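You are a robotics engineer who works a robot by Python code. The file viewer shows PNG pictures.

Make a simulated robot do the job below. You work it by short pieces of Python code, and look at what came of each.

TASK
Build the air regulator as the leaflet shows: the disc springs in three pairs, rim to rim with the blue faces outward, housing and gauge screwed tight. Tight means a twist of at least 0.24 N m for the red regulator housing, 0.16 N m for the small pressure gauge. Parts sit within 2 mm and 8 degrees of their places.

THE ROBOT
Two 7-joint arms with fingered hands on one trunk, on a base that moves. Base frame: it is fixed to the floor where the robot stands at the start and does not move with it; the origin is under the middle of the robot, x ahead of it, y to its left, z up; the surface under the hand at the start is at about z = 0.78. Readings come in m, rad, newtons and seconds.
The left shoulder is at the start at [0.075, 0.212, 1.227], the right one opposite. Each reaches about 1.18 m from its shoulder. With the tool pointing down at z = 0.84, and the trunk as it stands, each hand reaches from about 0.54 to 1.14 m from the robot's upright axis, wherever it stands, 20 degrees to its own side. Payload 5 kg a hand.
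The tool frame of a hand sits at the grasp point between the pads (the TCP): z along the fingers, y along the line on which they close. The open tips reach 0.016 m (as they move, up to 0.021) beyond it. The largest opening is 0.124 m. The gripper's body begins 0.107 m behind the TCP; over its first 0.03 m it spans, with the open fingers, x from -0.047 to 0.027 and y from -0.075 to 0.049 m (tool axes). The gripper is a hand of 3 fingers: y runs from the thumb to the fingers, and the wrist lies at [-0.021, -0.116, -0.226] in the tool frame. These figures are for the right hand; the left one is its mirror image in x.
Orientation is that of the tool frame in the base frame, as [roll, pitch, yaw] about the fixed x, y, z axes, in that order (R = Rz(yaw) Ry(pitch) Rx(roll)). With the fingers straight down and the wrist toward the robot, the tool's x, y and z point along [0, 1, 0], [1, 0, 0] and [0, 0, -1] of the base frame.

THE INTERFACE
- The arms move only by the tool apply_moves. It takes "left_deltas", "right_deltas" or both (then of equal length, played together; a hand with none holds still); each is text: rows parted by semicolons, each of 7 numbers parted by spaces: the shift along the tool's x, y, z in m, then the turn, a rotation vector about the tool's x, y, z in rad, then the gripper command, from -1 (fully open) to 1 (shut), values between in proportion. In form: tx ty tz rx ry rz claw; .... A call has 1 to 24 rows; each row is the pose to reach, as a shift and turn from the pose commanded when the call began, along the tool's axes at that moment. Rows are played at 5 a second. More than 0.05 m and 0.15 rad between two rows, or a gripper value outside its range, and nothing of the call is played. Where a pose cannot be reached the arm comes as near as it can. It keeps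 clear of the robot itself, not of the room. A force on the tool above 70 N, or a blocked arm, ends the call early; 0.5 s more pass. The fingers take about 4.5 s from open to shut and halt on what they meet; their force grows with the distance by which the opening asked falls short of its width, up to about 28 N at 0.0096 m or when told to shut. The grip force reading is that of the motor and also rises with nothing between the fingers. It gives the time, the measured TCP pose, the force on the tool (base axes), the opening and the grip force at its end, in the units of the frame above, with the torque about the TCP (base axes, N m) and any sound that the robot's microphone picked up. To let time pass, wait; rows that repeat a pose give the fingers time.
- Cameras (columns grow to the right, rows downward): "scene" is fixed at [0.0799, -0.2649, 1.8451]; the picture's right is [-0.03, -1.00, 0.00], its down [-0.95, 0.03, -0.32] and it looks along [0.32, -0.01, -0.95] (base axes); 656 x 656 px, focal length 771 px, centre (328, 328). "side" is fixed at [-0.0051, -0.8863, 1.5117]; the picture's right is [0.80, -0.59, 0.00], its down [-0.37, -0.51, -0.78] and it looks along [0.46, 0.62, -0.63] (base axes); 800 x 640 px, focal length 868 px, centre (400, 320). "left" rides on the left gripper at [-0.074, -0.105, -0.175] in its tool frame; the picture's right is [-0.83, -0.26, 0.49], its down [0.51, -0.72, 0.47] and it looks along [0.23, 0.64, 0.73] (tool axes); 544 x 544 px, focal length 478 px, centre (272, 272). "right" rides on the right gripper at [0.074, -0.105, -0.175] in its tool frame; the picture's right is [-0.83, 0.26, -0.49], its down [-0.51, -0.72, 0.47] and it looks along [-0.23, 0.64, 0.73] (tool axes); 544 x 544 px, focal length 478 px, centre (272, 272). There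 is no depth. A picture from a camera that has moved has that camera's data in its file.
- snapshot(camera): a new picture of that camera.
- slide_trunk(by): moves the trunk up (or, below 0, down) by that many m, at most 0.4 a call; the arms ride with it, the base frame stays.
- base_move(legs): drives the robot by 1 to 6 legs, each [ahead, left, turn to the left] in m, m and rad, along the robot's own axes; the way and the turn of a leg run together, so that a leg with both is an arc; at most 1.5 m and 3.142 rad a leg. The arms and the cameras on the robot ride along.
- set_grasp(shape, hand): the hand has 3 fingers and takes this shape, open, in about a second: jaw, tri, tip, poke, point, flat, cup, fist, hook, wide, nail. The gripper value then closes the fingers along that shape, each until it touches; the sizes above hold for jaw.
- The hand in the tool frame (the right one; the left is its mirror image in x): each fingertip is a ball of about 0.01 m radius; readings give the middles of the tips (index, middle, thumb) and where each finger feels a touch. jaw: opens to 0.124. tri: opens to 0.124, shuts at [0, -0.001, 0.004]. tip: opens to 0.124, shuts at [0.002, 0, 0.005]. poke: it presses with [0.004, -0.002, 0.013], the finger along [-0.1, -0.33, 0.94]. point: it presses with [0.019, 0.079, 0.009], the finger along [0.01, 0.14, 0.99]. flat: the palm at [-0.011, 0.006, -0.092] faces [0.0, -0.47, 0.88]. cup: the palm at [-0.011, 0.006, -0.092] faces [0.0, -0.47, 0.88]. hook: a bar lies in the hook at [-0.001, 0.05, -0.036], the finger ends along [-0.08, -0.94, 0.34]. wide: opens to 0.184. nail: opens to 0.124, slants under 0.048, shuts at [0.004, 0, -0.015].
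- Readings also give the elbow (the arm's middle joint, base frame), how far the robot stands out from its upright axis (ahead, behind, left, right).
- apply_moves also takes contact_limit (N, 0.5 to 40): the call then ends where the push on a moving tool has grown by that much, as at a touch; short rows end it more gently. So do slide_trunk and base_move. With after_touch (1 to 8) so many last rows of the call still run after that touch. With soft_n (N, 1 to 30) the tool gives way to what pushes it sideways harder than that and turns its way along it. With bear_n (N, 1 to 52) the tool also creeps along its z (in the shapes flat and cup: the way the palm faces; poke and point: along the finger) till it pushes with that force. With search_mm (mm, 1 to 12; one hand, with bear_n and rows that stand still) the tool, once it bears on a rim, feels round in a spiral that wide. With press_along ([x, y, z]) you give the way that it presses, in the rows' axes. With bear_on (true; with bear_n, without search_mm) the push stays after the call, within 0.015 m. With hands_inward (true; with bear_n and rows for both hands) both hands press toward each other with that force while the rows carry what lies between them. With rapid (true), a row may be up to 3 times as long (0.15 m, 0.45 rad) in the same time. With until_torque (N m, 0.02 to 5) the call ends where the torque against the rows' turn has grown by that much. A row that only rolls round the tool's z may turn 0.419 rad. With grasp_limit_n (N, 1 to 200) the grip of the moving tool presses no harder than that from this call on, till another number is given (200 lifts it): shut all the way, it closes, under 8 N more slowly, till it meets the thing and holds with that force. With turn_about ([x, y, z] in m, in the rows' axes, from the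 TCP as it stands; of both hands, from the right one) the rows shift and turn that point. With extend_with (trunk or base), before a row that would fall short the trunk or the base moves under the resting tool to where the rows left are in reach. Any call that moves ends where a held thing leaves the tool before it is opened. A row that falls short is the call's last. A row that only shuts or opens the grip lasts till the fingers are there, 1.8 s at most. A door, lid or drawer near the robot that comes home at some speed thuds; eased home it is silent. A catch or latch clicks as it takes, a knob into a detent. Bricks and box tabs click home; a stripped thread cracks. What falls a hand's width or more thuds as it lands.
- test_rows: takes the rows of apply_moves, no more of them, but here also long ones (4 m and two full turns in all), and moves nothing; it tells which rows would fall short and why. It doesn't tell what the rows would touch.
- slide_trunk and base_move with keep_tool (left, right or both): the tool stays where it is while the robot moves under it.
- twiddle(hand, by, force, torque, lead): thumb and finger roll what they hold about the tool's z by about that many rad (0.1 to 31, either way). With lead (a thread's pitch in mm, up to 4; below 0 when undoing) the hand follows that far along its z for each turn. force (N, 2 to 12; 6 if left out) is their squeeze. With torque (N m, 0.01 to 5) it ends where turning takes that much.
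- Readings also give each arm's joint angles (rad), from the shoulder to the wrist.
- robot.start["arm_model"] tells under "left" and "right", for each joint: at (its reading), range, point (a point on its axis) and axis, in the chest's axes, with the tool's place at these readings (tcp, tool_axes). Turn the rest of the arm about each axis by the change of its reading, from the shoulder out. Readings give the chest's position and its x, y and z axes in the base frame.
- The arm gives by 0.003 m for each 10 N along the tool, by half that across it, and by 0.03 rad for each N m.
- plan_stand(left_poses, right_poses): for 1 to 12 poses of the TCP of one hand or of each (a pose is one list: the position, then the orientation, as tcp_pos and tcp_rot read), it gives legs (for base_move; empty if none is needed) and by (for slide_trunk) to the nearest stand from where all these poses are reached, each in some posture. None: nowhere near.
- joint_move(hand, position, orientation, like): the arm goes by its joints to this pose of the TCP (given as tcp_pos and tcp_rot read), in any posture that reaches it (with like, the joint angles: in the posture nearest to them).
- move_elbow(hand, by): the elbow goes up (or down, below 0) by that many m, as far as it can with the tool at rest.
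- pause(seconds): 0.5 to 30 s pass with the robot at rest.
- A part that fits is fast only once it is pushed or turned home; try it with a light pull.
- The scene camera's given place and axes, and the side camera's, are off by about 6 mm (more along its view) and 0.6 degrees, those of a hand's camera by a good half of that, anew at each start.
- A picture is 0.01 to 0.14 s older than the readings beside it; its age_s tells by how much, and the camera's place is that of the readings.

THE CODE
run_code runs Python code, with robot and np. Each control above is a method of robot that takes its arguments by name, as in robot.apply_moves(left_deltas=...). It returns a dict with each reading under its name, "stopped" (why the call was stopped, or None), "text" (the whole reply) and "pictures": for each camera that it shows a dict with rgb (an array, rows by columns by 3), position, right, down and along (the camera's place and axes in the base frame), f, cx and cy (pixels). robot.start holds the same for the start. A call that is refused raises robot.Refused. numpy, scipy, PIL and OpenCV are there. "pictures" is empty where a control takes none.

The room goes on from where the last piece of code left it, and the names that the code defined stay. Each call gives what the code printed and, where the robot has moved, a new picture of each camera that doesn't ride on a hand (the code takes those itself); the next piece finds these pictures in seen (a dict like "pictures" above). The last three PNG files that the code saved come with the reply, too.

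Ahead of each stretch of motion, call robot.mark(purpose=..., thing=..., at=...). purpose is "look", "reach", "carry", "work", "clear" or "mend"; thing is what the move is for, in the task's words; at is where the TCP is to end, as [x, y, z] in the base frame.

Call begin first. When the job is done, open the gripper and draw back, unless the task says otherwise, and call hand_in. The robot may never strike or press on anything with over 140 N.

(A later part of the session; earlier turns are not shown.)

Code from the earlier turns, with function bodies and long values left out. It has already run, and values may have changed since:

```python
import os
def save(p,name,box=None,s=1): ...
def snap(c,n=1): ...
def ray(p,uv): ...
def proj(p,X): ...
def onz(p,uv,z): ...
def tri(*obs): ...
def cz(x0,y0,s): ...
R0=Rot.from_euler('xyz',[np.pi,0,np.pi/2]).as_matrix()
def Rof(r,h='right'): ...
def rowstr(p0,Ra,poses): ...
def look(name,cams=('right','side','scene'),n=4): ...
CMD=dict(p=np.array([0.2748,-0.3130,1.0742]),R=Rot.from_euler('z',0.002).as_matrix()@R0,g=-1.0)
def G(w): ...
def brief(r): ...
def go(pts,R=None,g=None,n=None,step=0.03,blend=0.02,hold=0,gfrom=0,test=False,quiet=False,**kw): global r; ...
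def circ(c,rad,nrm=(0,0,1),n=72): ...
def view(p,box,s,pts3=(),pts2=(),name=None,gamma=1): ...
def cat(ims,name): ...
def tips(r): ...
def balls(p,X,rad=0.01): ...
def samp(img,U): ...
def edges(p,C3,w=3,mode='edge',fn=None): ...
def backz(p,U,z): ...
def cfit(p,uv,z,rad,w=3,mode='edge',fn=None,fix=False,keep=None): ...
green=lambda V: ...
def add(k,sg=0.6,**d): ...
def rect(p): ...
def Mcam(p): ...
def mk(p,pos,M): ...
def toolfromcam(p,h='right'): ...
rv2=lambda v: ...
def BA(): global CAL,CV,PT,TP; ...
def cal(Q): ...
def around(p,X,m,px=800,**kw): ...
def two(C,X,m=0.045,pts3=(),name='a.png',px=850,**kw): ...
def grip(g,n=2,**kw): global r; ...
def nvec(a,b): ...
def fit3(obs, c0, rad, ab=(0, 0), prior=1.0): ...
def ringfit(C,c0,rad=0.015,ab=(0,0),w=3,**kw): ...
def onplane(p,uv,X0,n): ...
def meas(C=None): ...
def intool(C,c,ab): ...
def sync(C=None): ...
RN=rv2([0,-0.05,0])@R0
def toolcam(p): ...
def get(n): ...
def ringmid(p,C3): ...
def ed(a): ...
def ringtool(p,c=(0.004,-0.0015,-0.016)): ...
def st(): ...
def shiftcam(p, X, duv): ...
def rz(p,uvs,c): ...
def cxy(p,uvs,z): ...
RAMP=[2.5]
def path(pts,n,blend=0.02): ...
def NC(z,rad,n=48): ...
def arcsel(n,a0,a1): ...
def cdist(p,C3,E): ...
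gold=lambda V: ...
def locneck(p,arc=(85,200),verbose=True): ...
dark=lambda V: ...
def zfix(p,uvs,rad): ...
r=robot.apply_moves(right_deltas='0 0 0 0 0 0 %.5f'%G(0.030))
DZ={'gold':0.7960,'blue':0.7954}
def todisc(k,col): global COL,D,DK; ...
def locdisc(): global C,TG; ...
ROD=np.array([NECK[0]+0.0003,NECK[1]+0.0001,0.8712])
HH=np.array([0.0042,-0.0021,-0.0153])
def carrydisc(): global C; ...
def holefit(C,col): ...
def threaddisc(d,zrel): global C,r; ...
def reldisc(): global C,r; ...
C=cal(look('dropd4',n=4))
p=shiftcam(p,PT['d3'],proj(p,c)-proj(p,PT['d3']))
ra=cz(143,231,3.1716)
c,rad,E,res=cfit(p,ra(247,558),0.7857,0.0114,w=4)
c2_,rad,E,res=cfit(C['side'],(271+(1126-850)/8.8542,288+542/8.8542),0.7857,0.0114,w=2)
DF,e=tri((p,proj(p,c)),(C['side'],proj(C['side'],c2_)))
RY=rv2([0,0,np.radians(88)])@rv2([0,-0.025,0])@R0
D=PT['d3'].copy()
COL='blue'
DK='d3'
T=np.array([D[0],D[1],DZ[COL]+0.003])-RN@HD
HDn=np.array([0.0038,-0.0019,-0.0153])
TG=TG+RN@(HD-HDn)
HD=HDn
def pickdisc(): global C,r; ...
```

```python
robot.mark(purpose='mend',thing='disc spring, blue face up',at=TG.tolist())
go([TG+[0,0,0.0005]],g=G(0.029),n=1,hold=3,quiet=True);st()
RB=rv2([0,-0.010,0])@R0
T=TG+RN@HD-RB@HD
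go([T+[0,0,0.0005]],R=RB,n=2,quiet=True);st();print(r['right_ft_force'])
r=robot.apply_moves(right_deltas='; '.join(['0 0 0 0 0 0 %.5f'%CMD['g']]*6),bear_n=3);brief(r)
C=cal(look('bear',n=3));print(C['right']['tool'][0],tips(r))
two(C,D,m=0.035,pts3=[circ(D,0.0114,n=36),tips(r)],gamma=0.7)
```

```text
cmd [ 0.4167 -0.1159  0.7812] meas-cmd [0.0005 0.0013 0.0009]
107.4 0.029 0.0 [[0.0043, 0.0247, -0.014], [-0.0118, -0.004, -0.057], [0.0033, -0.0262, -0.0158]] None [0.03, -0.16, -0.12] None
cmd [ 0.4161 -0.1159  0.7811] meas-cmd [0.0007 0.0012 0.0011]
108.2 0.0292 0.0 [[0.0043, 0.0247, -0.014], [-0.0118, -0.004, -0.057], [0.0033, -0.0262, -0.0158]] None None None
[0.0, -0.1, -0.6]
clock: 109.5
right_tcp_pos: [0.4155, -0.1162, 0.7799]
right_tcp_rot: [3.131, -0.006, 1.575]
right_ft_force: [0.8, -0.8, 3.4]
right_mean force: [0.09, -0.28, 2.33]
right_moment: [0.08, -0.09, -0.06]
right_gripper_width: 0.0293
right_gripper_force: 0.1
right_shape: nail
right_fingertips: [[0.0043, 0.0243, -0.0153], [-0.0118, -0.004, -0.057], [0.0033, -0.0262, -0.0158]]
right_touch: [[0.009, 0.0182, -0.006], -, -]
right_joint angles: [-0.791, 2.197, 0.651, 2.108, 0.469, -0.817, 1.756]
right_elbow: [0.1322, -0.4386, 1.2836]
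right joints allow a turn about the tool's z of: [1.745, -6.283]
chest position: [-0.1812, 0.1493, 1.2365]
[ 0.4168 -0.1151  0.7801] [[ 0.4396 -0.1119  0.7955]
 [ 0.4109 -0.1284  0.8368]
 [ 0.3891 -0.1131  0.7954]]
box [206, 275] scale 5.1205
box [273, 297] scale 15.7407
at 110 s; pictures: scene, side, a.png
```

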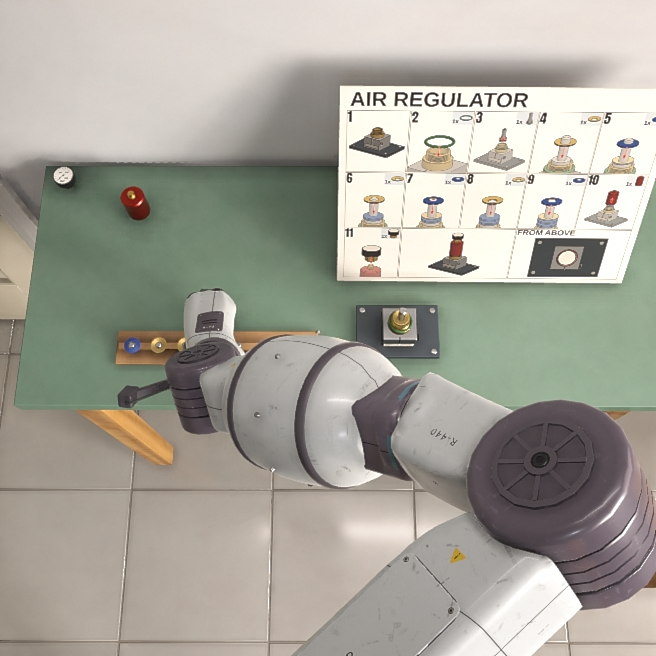

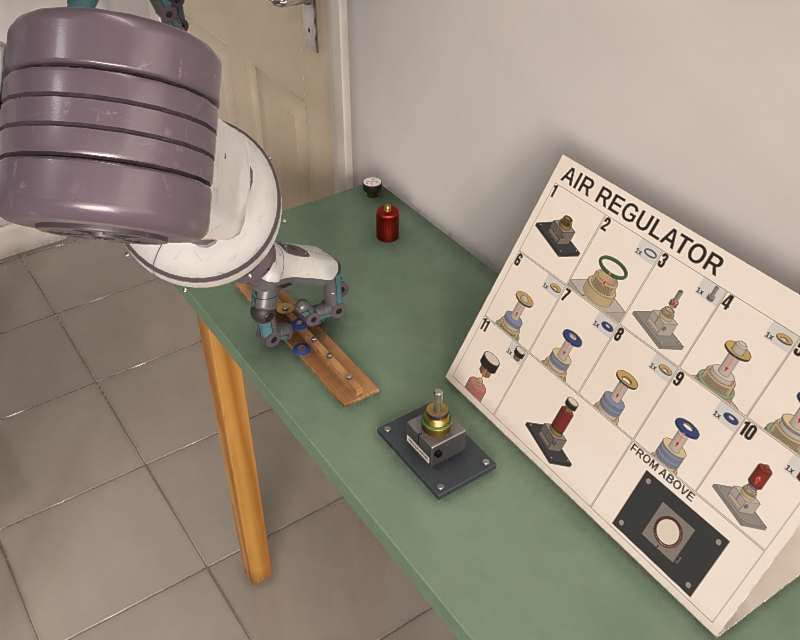

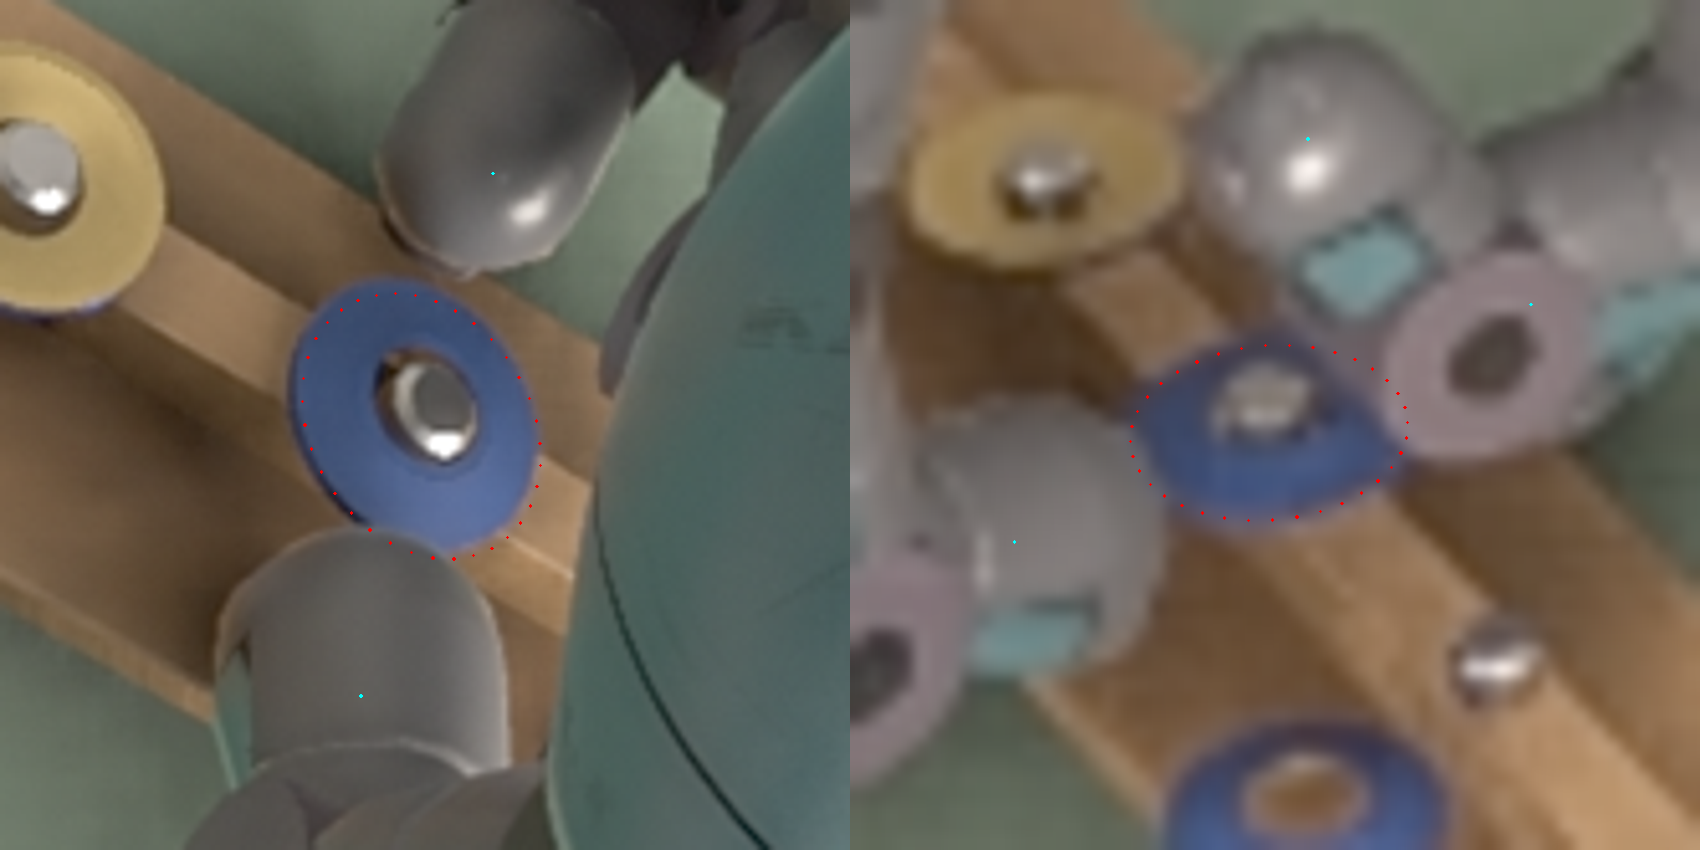

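```python
CMD['p'][2]=0.7792
RB=rv2([0,-0.038,0])@R0
T=TG+RN@HD-RB@HD+[0.0003,-0.0003,0];T[2]=0.7803
go([T],R=RB,g=G(0.024),n=3,quiet=True);st();print(r['right_ft_force'])
r=robot.apply_moves(right_deltas='; '.join(['0 0 0 0 0 0 %.5f'%CMD['g']]*4+['0 0 0 0 0 0 1']),bear_n=4,grasp_limit_n=2);CMD['g']=1;st();print(r['right_tcp_pos'],r['right_ft_force'],meas())
ims=[snap('right')]
blue=lambda V:-gold(V)
def disctool(p,col='blue'):
    p=toolcam(p);c=np.array([0.004,-0.002,-0.015]);ab=np.array([0,-0.05])
    for w in(4,2,1.5):
        E,s,ok=edges(p,circ(c,0.0116,nvec(*ab),120),w,mode='fall',fn=blue if col=='blue' else gold)
        ok&=arcsel(120,305,55)|arcsel(120,135,225)
        c,ab,e=fit3([(p,E[ok])],c,0.0116,ab)
    return c,np.degrees(ab).round(1),round(float(e),2),proj(p,c).round(2)
print(disctool(ims[0]))
cat([view(q,(235,285,335,415),6,gamma=0.7) for q in ims],'a.png')
```

```text
cmd [ 0.4168 -0.1162  0.7803] meas-cmd [-0.0006  0.0007  0.0014]
110.5 0.0228 0.0 [[0.0052, 0.0198, -0.0142], [-0.0117, -0.0049, -0.0622], [0.0027, -0.0223, -0.0172]] [None, None, [0.0042, -0.0122, -0.015]] None None
[-1.6, 0.1, 0.3]
112.4 0.0194 1.8 [[0.0053, 0.0179, -0.0154], [-0.0118, -0.0046, -0.0604], [0.0027, -0.0223, -0.0172]] [[0.0079, 0.0113, -0.0093], None, [0.003, -0.0178, -0.0098]] [-0.25, -0.41, 3.2] None
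[0.4164, -0.1155, 0.7793] [0.1, -0.2, 3.1] [ 0.4162 -0.1158  0.7799]
(array([ 0.0047, -0.0023, -0.0169]), array([-0.1,  0.5]), 0.3, array([288.34, 352.39]))
at 112 s; pictures: scene, side, a.png
```

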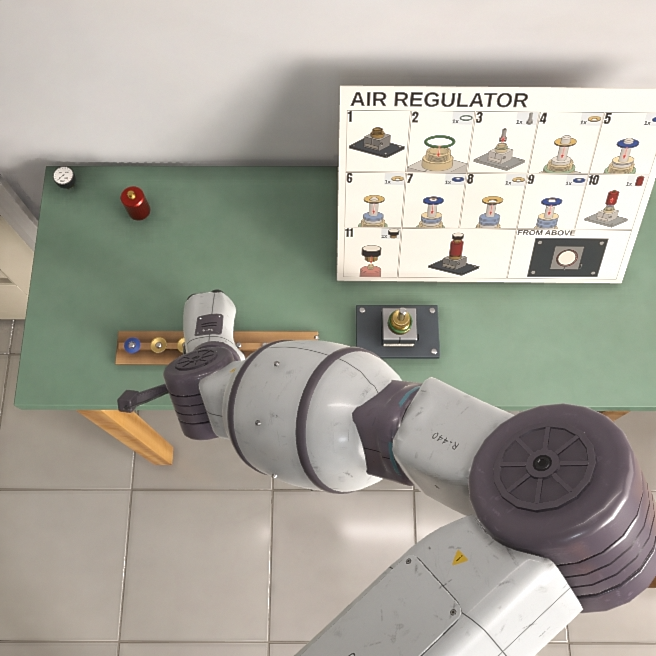

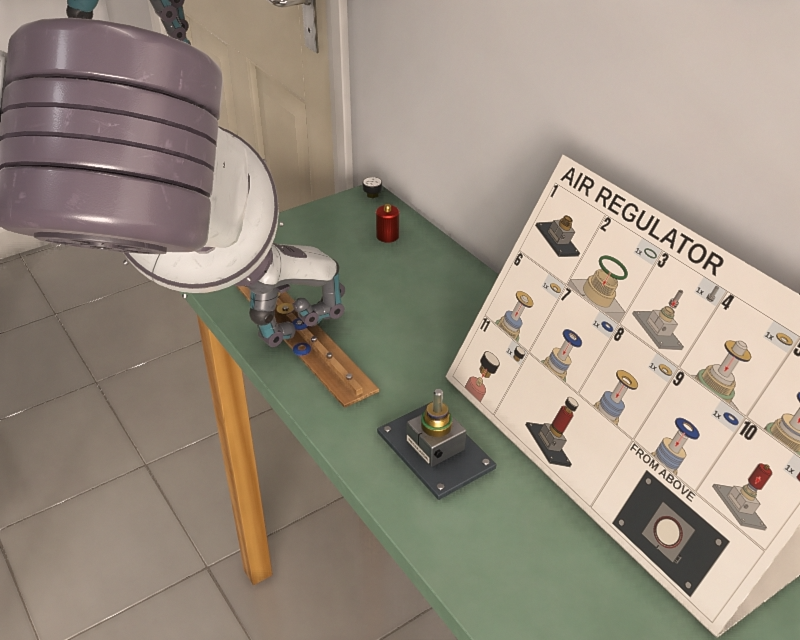

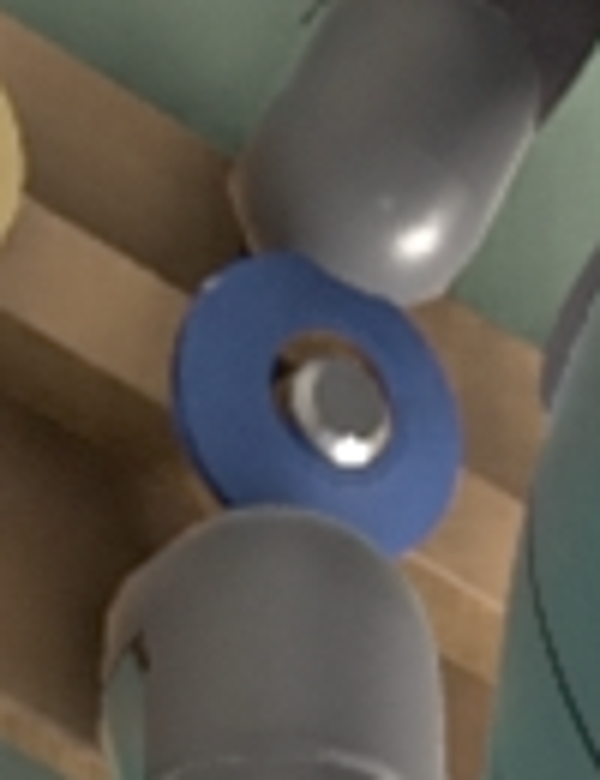

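```python
CMD['p']=np.array([0.4163,-0.1158,0.7788])
go([CMD['p']+[-0.0006,0,0.004]],n=1,quiet=True);st();ims.append(snap('right'));print(disctool(ims[-1]))
for i in range(2):
    if r['stopped']:break
    r=robot.pause(seconds=0.5);st();ims.append(snap('right'));print(disctool(ims[-1]))
cat([view(q,(245,295,325,405),6,gamma=0.7) for q in ims],'a.png')
```

```text
cmd [ 0.4157 -0.1158  0.7828] meas-cmd [ 0.0014 -0.0009 -0.0005]
112.9 0.018 1.8 [[0.0051, 0.0182, -0.0138], [-0.0116, -0.0041, -0.0614], [0.0027, -0.0223, -0.0172]] [[0.0039, 0.0096, -0.0154], None, [0.0044, -0.0126, -0.0163]] None None
(array([ 0.0048, -0.0027, -0.0166]), array([-0.2, -0.8]), 0.19, array([287.57, 353.34]))
113.4 0.018 1.7 [[0.0051, 0.0182, -0.0138], [-0.0116, -0.0041, -0.0614], [0.0027, -0.0223, -0.0172]] [[0.0041, 0.0104, -0.0158], None, [0.003, -0.0117, -0.0162]] [0.21, 0.13, -0.01] None
(array([ 0.0047, -0.0025, -0.0164]), array([-0.3, -0.6]), 0.2, array([287.54, 353.33]))
113.9 0.018 1.5 [[0.0051, 0.0182, -0.0138], [-0.0116, -0.0041, -0.0614], [0.0027, -0.0223, -0.0172]] [[0.004, 0.0104, -0.0152], None, [0.0038, -0.0121, -0.0167]] [-0.24, 0.06, 0.09] None
(array([ 0.0047, -0.0026, -0.0165]), array([-0.2, -0.7]), 0.19, array([287.54, 353.38]))
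at 114 s; pictures: scene, side, a.png
```

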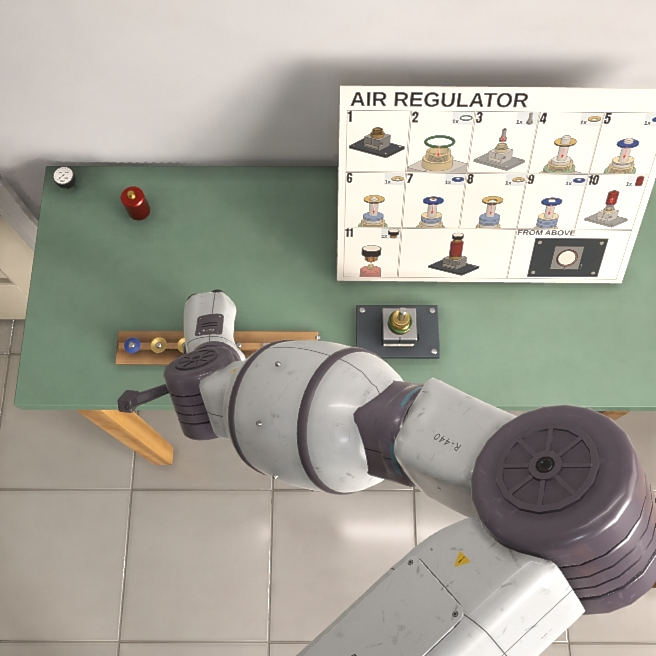

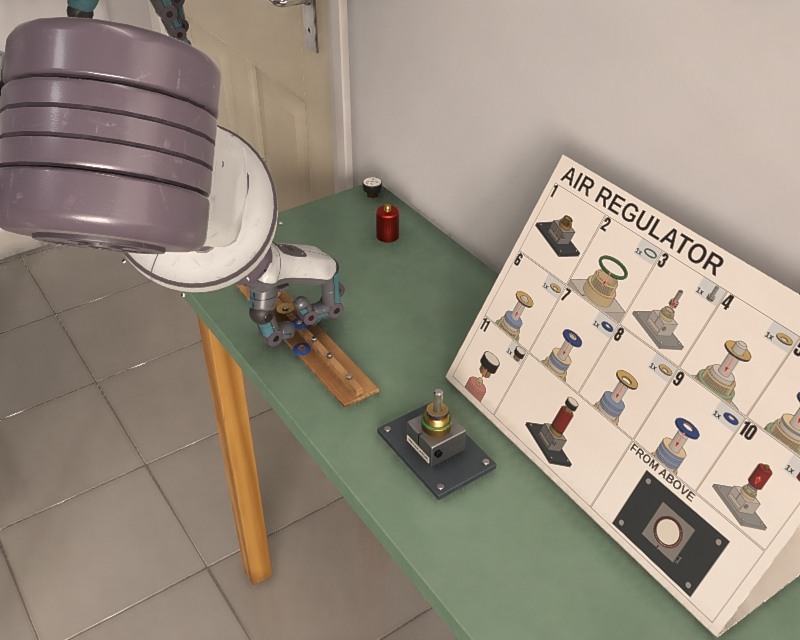

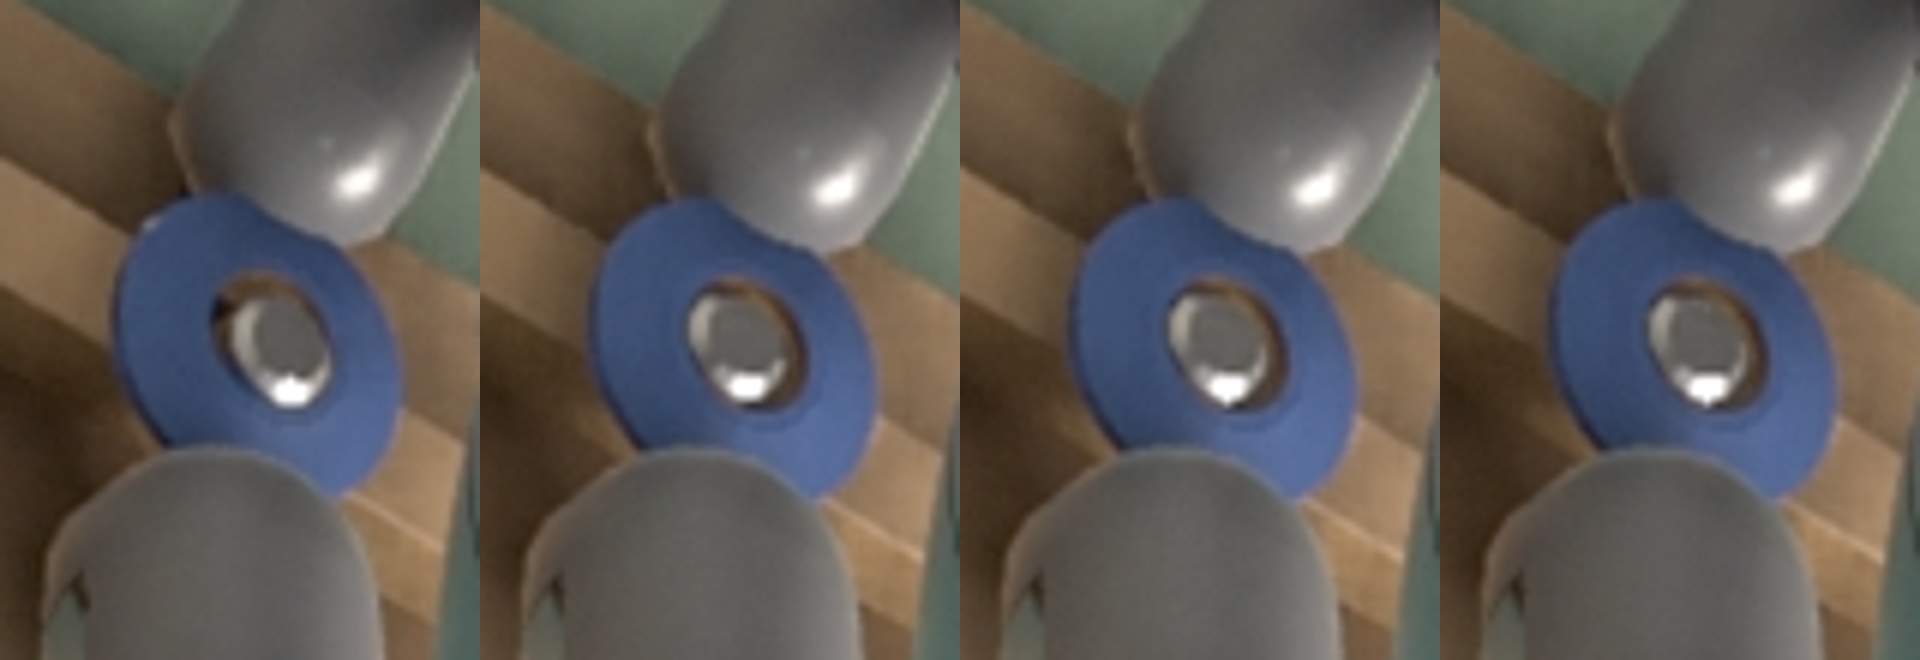

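```python
ims=ims[-1:]
go([CMD['p']+[0,0,0.0005]],n=3,quiet=True,grasp_limit_n=4);st();ims.append(snap('right'));print(disctool(ims[-1]))
r=robot.pause(seconds=0.5);st();ims.append(snap('right'));print(disctool(ims[-1]))
cat([view(q,(245,295,325,405),6,gamma=0.7) for q in ims],'a.png')
```

```text
cmd [ 0.4157 -0.1158  0.7833] meas-cmd [ 0.0014 -0.0008 -0.0005]
114.9 0.0176 3.9 [[0.0051, 0.0167, -0.0136], [-0.0122, -0.0044, -0.0669], [0.003, -0.0211, -0.0175]] [[0.0056, 0.0103, -0.0153], None, [0.0033, -0.0121, -0.0165]] None None
(array([ 0.0052, -0.0029, -0.0173]), array([-0.4, -2.3]), 0.21, array([287.37, 352.79]))
115.4 0.0176 4.6 [[0.0051, 0.0167, -0.0136], [-0.0122, -0.0044, -0.0669], [0.003, -0.0211, -0.0175]] [[0.0051, 0.0101, -0.0142], None, [0.0041, -0.012, -0.0153]] [0.13, 0.13, -0.53] None
(array([ 0.0053, -0.003 , -0.0174]), array([-0.3, -2.1]), 0.2, array([287.34, 352.82]))
at 115 s; pictures: scene, side, a.png
```

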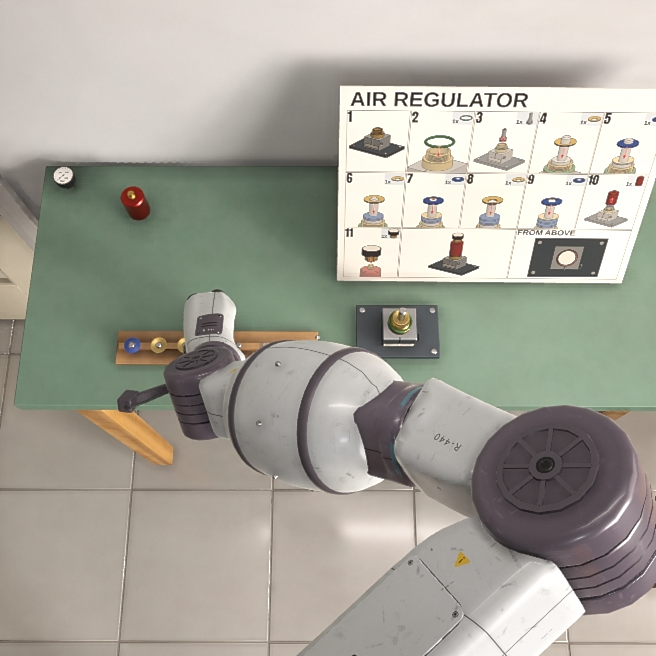

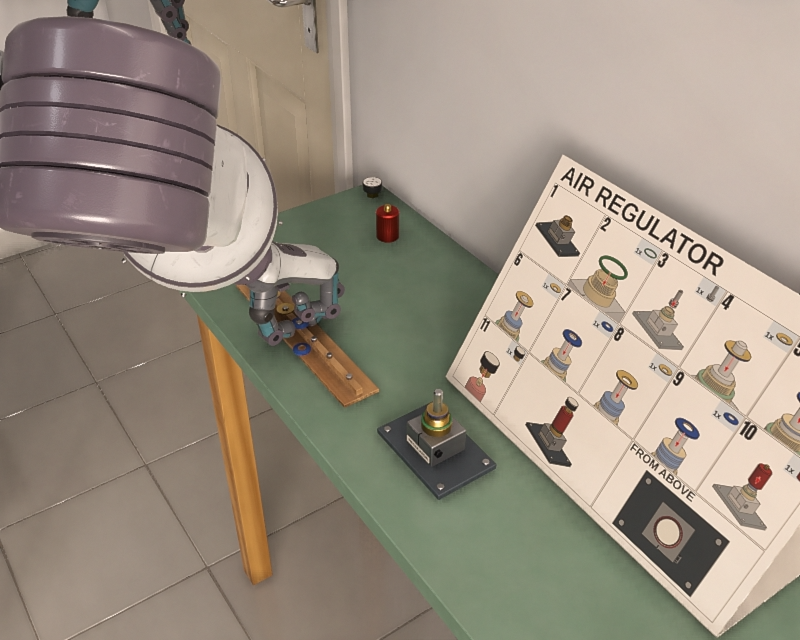

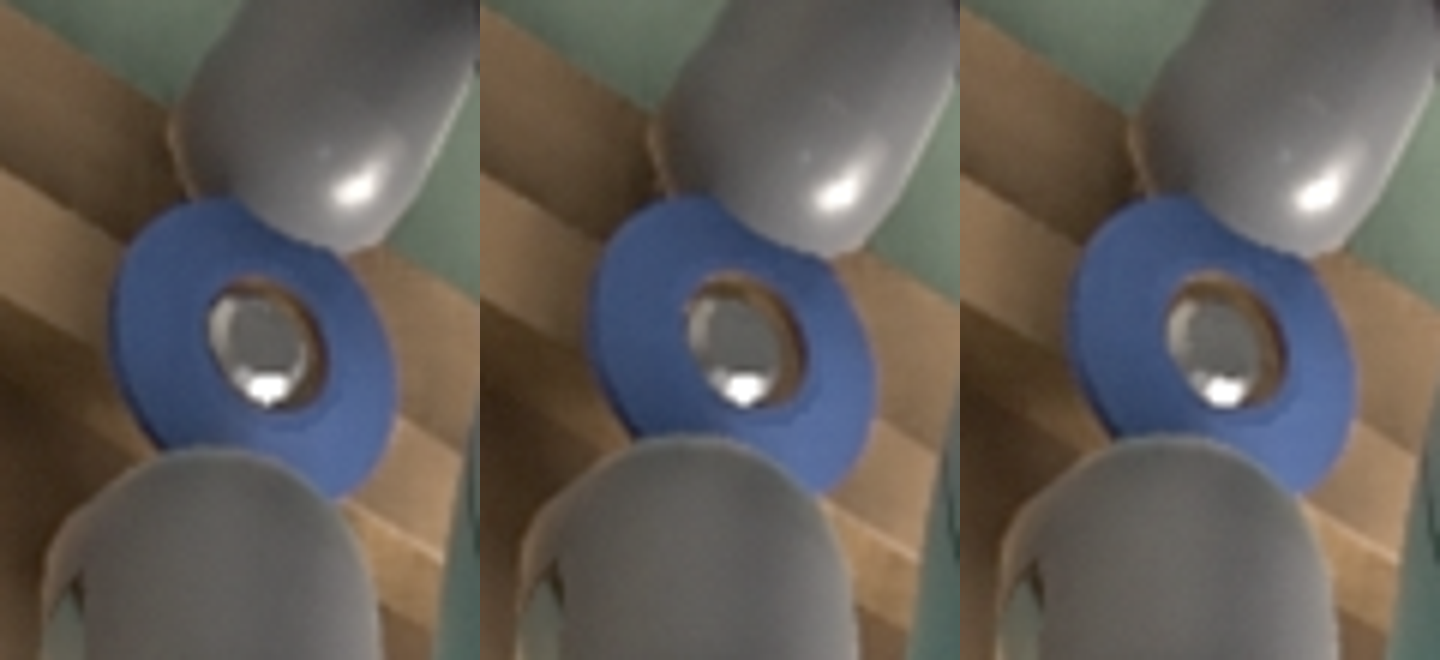

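```python
def carrydisc(R=None):
    global C
    R=CMD['R'] if R is None else R
    T=ROD+[0,0,0.0045]-R@HH
    robot.mark(purpose='carry',thing='disc spring, %s face up'%COL,at=(T-[0,0,0.012]).tolist())
    p=CMD['p']
    RAMP[0]=4
    go([p+[0,0,0.018],p+[0.001,-0.012,0.035]],n=10,blend=0.008,quiet=True);st()
    if not r['stopped']:
        RAMP[0]=8
        go([T+[-0.003,0.045,0.012],T+[0,0,0.012],T],R=R,n=24,blend=0.012,quiet=True);st()
    RAMP[0]=2.5
    C=cal(look('over'+DK,n=4))
    if r['stopped']: sync(C);two(C,CMD['p'],m=0.06,gamma=0.7);return
    C['right']=locneck(C['right']);t,R=C['right']['tool']
    two(C,ROD,m=0.022,pts3=[circ(t+R@HH,0.0114,n=36),circ(ROD,0.0034,n=24)],gamma=0.7)
HH=np.array([0.0045,-0.0016,-0.0153])
carrydisc()
```

```text
cmd [ 0.4167 -0.1278  0.8183] meas-cmd [ 0.0006 -0.0006 -0.0013]
117.5 0.0176 3.7 [[0.0051, 0.0167, -0.0136], [-0.0122, -0.0044, -0.0669], [0.003, -0.0211, -0.0175]] [[0.0051, 0.0107, -0.0142], None, [0.0046, -0.0117, -0.0162]] None None
cmd [ 0.4307 -0.3829  0.8605] meas-cmd [ 0.0014  0.0013 -0.001 ]
122.6 0.0167 4.5 [[0.0051, 0.0167, -0.0136], [-0.0122, -0.0044, -0.0669], [0.002, -0.0213, -0.016]] [[0.0044, 0.0102, -0.0138], None, [0.0028, -0.0117, -0.0147]] None None
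loc shift [-0.3182  0.8549] res 0.02 38 tool [ 0.4309 -0.3833  0.8585] vs cmd [ 0.0002 -0.0004 -0.0019]
box [231, 303] scale 8.1731
box [417, 371] scale 20.2381
at 123 s; pictures: scene, side, a.png
```

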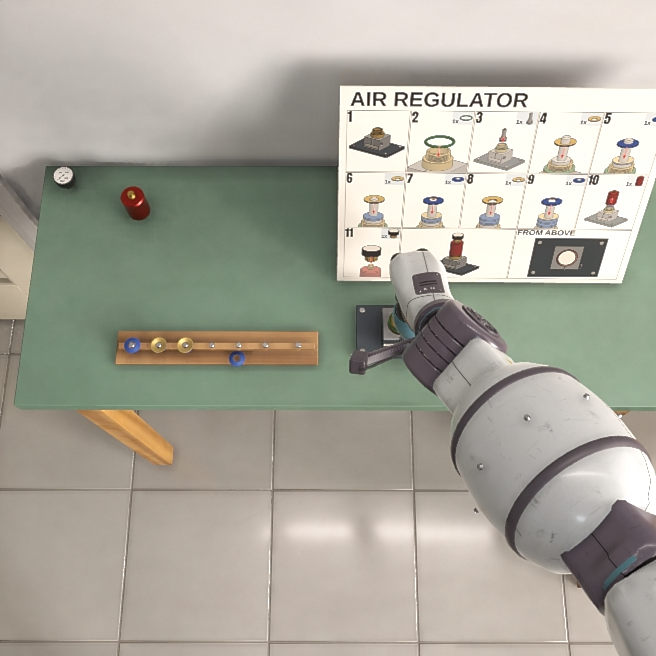

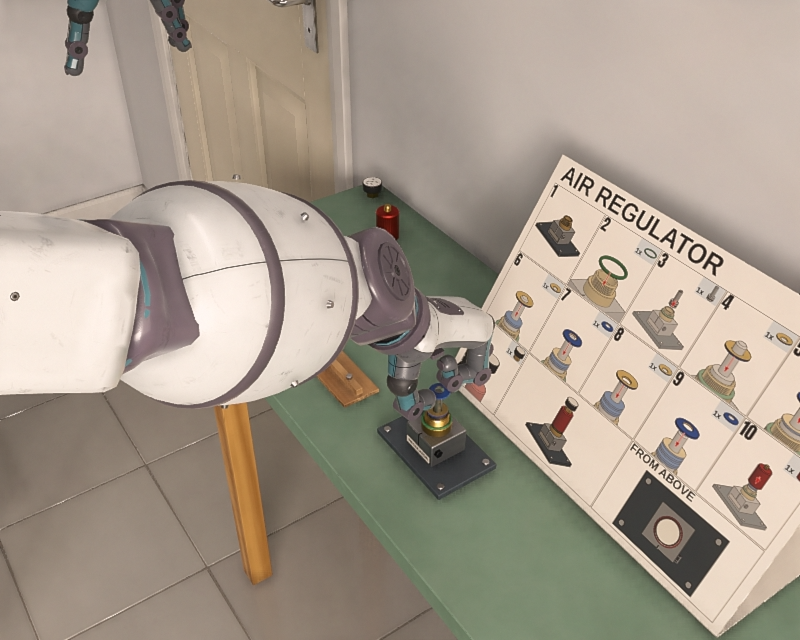

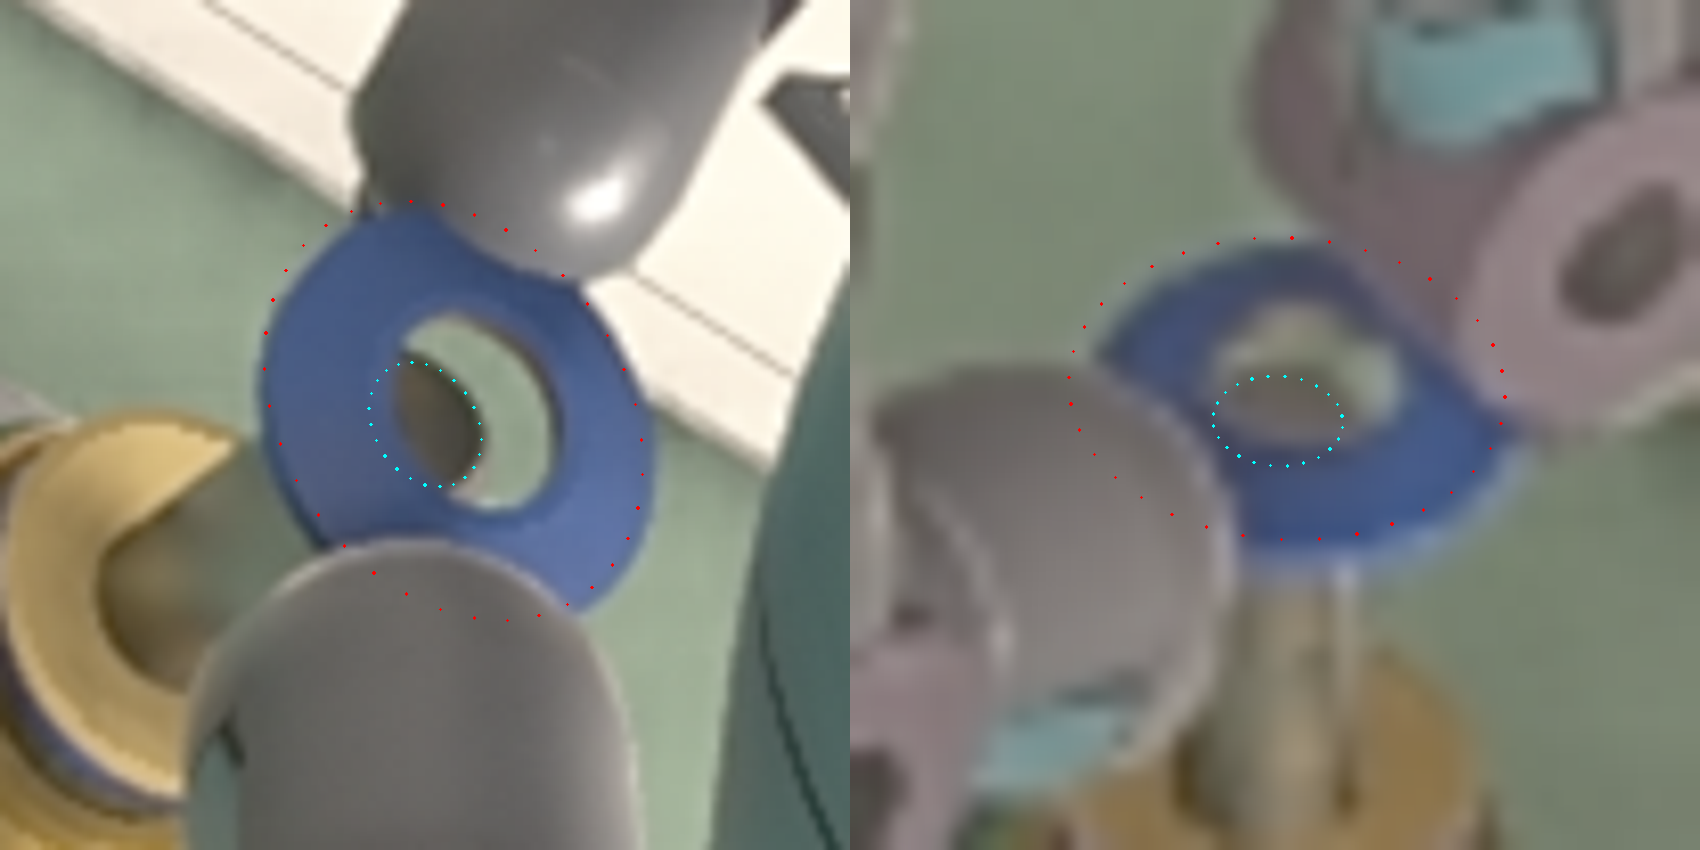

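```python
ra=cz(231,303,8.1731);sa=cz(417-850/20.2381,371,20.2381)
X,e=tri((C['right'],ra(474,412)),(C['side'],sa(1306,376)));print(X-ROD,e)
c,e,obs=holefit(C,'blue');print(c-ROD,e)
# rod top as the side camera saw it while the hand was away
p=cal(get('atd3')['pics'])
cat([around(p['side'],ROD,0.012,600,pts3=[circ(ROD,0.0034,n=24),circ(ROD-[0,0,0.0016],0.005,n=24)]),around(cal(get('dropd4')['pics'])['scene'],ROD,0.012,600,pts3=[circ(ROD,0.0034,n=24),circ(ROD-[0,0,0.0016],0.005,n=24)])],'a.png')
```

```text
[ 0.0005 -0.0011  0.0033] [array([ 0.6, -1.1]), array([-0.3,  0.4])]
[ 0.0002 -0.0012  0.0033] 0.2995505153848616
box [427, 381] scale 27.2727
box [394, 302] scale 33.3333
at 123 s; pictures: a.png
```

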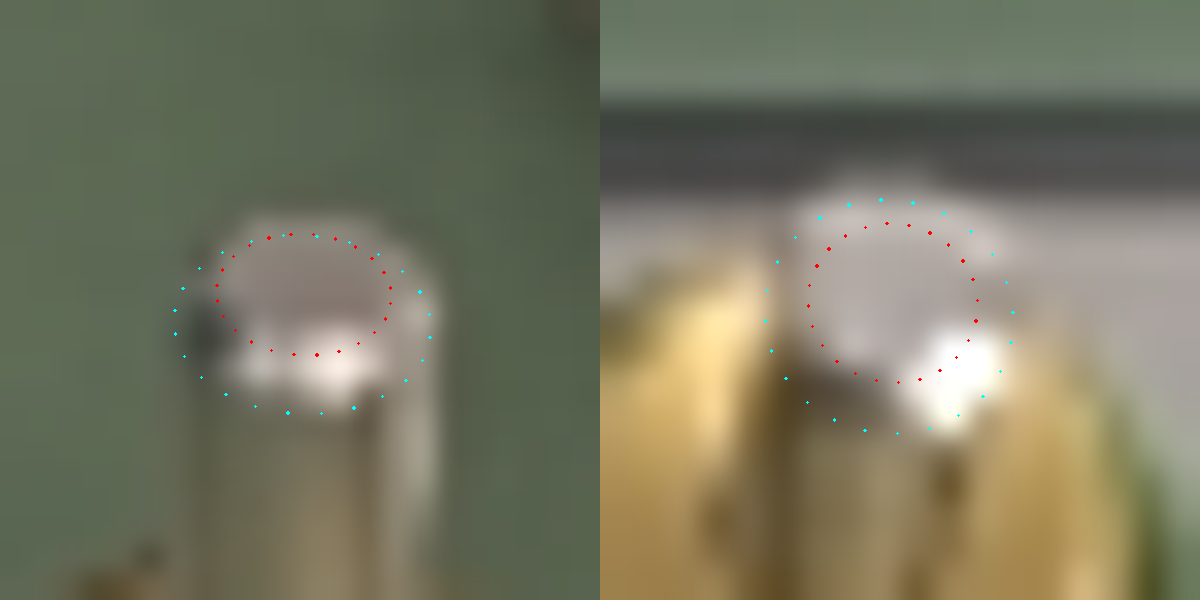

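```python
SDUV=np.array([0.3,-0.5])
def offs(uh,us,duv):
    X,e=tri((shiftcam(C['right'],ROD,duv),uh),(shiftcam(C['side'],ROD,SDUV),us));print('offset',X-ROD,e);return X-ROD
o=offs(ra(474,412),sa(1306,376),[0.0,-0.8])
def threaddisc(o,zrel):
    global C,r
    d=np.array([-o[0],-o[1],0]);p=CMD['p'].copy();L=ROD[2]+o[2]-zrel;T=p+d-[0,0,L];zs=[0.0002,0.0006]
    while zs[-1]<L: zs.append(min(L,zs[-1]+(0.0012 if zs[-1]<o[2]+0.003 else 0.003)))
    r=robot.apply_moves(right_deltas=rowstr(p,CMD['R'],[(p+d-[0,0,z],CMD['R'],1) for z in zs]),contact_limit=2.5);CMD['p']=T;st();print(r['right_ft_force'],r['right_tcp_pos'],T)
    C=cal(look('on'+DK,n=3))
    if r['stopped']: CMD['p'][2]=meas(C)[2]
    two(C,ROD-[0,0,0.01],m=0.03,gamma=0.7)
threaddisc(o,0.861)
```

```text
offset [ 0.0001 -0.0013  0.0031] [array([ 0.4, -0.8]), array([-0.2,  0.3])]
124.8 0.0168 4.0 [[0.0052, 0.0176, -0.0143], [-0.0122, -0.0044, -0.0669], [0.0042, -0.0198, -0.0163]] [[0.0049, 0.01, -0.0147], None, [0.0041, -0.0118, -0.0159]] None None
[0.2, -0.2, 0.0] [0.4299, -0.3802, 0.8467] [ 0.4307 -0.3817  0.8472]
box [217, 281] scale 5.9028
box [410, 371] scale 15.1786
at 125 s; pictures: scene, side, a.png
```

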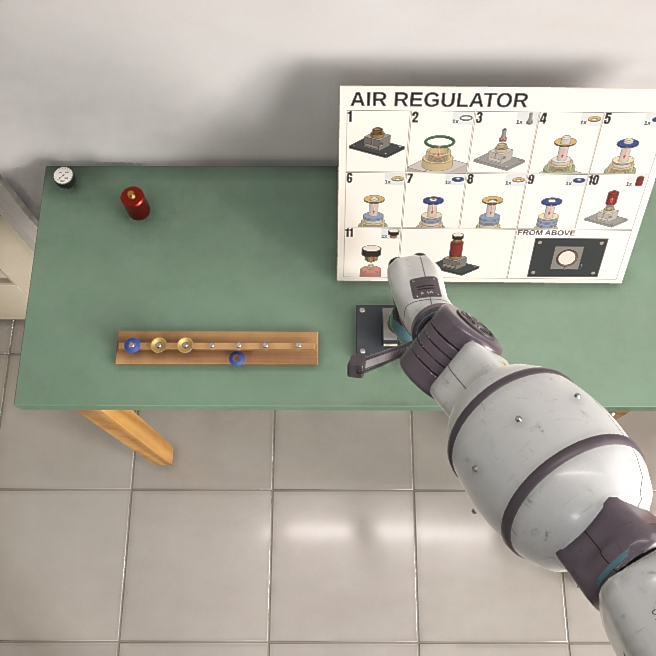

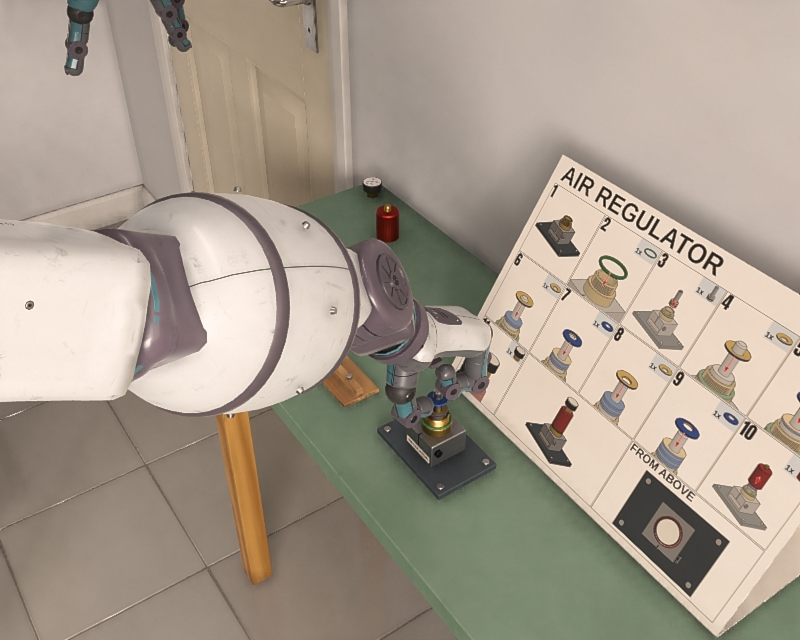

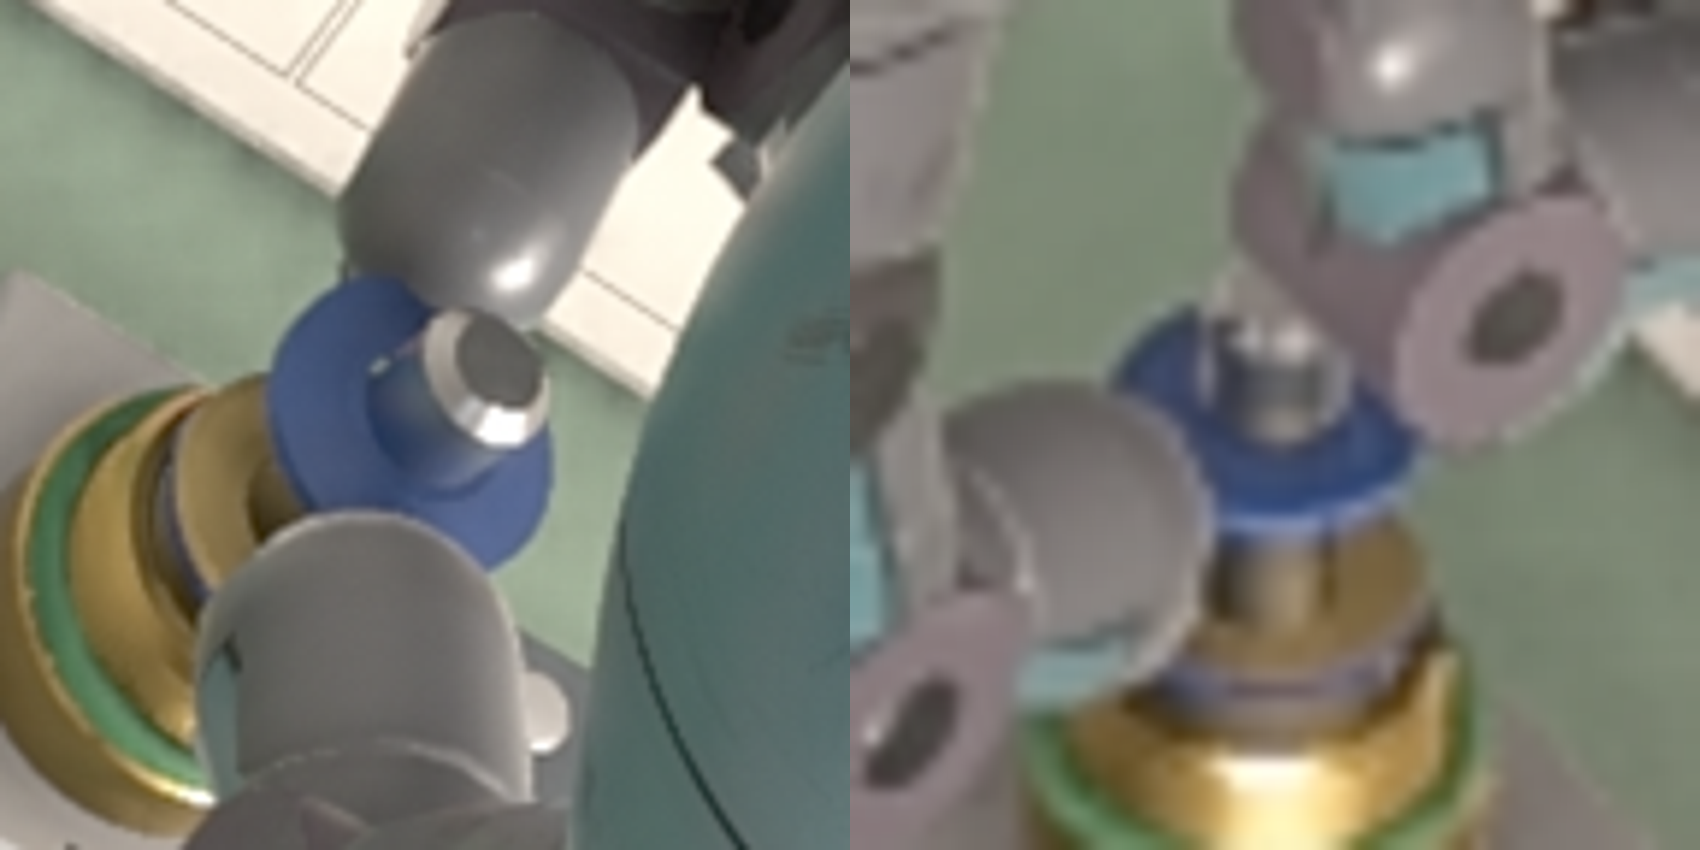

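```python
reldisc();os.replace('a.png','b.png')
CMD['p']+=[0,0.0003,-0.0004]
HD=np.array([0.0040,-0.0014,-0.0153]);DZ['gold']=0.7959
todisc('d2','gold');locdisc()
```

```text
126.3 0.0288 0.0 [[0.004, 0.025, -0.014], [-0.0117, -0.0043, -0.0582], [0.0034, -0.0263, -0.0159]] None [-0.08, -0.01, -0.12] None
loc shift [0.1381 0.6695] res 0.09 38 tool [ 0.4313 -0.3817  0.8457] vs cmd [ 0.0006  0.     -0.0015]
box [213, 289] scale 6.0714
box [410, 374] scale 15.1786
cmd [ 0.4171 -0.0788  0.7837] meas-cmd [-0.0002 -0.0006 -0.0013]
130.0 0.029 0.1 [[0.004, 0.025, -0.014], [-0.0118, -0.0041, -0.0574], [0.0034, -0.0263, -0.0159]] None None None
rad 0.010938341360777865 0.1672332136561502 tool [ 0.4179 -0.0799  0.7836] [ 0.4177 -0.0798  0.7838] read [0.4169, -0.0794, 0.7824] cmd [ 0.4171 -0.0788  0.7837] move [-0.0007  0.0009 -0.0031]
box [200, 273] scale 5.1205
box [259, 283] scale 16.3462
at 130 s; pictures: scene, side, b.png, a.png
```

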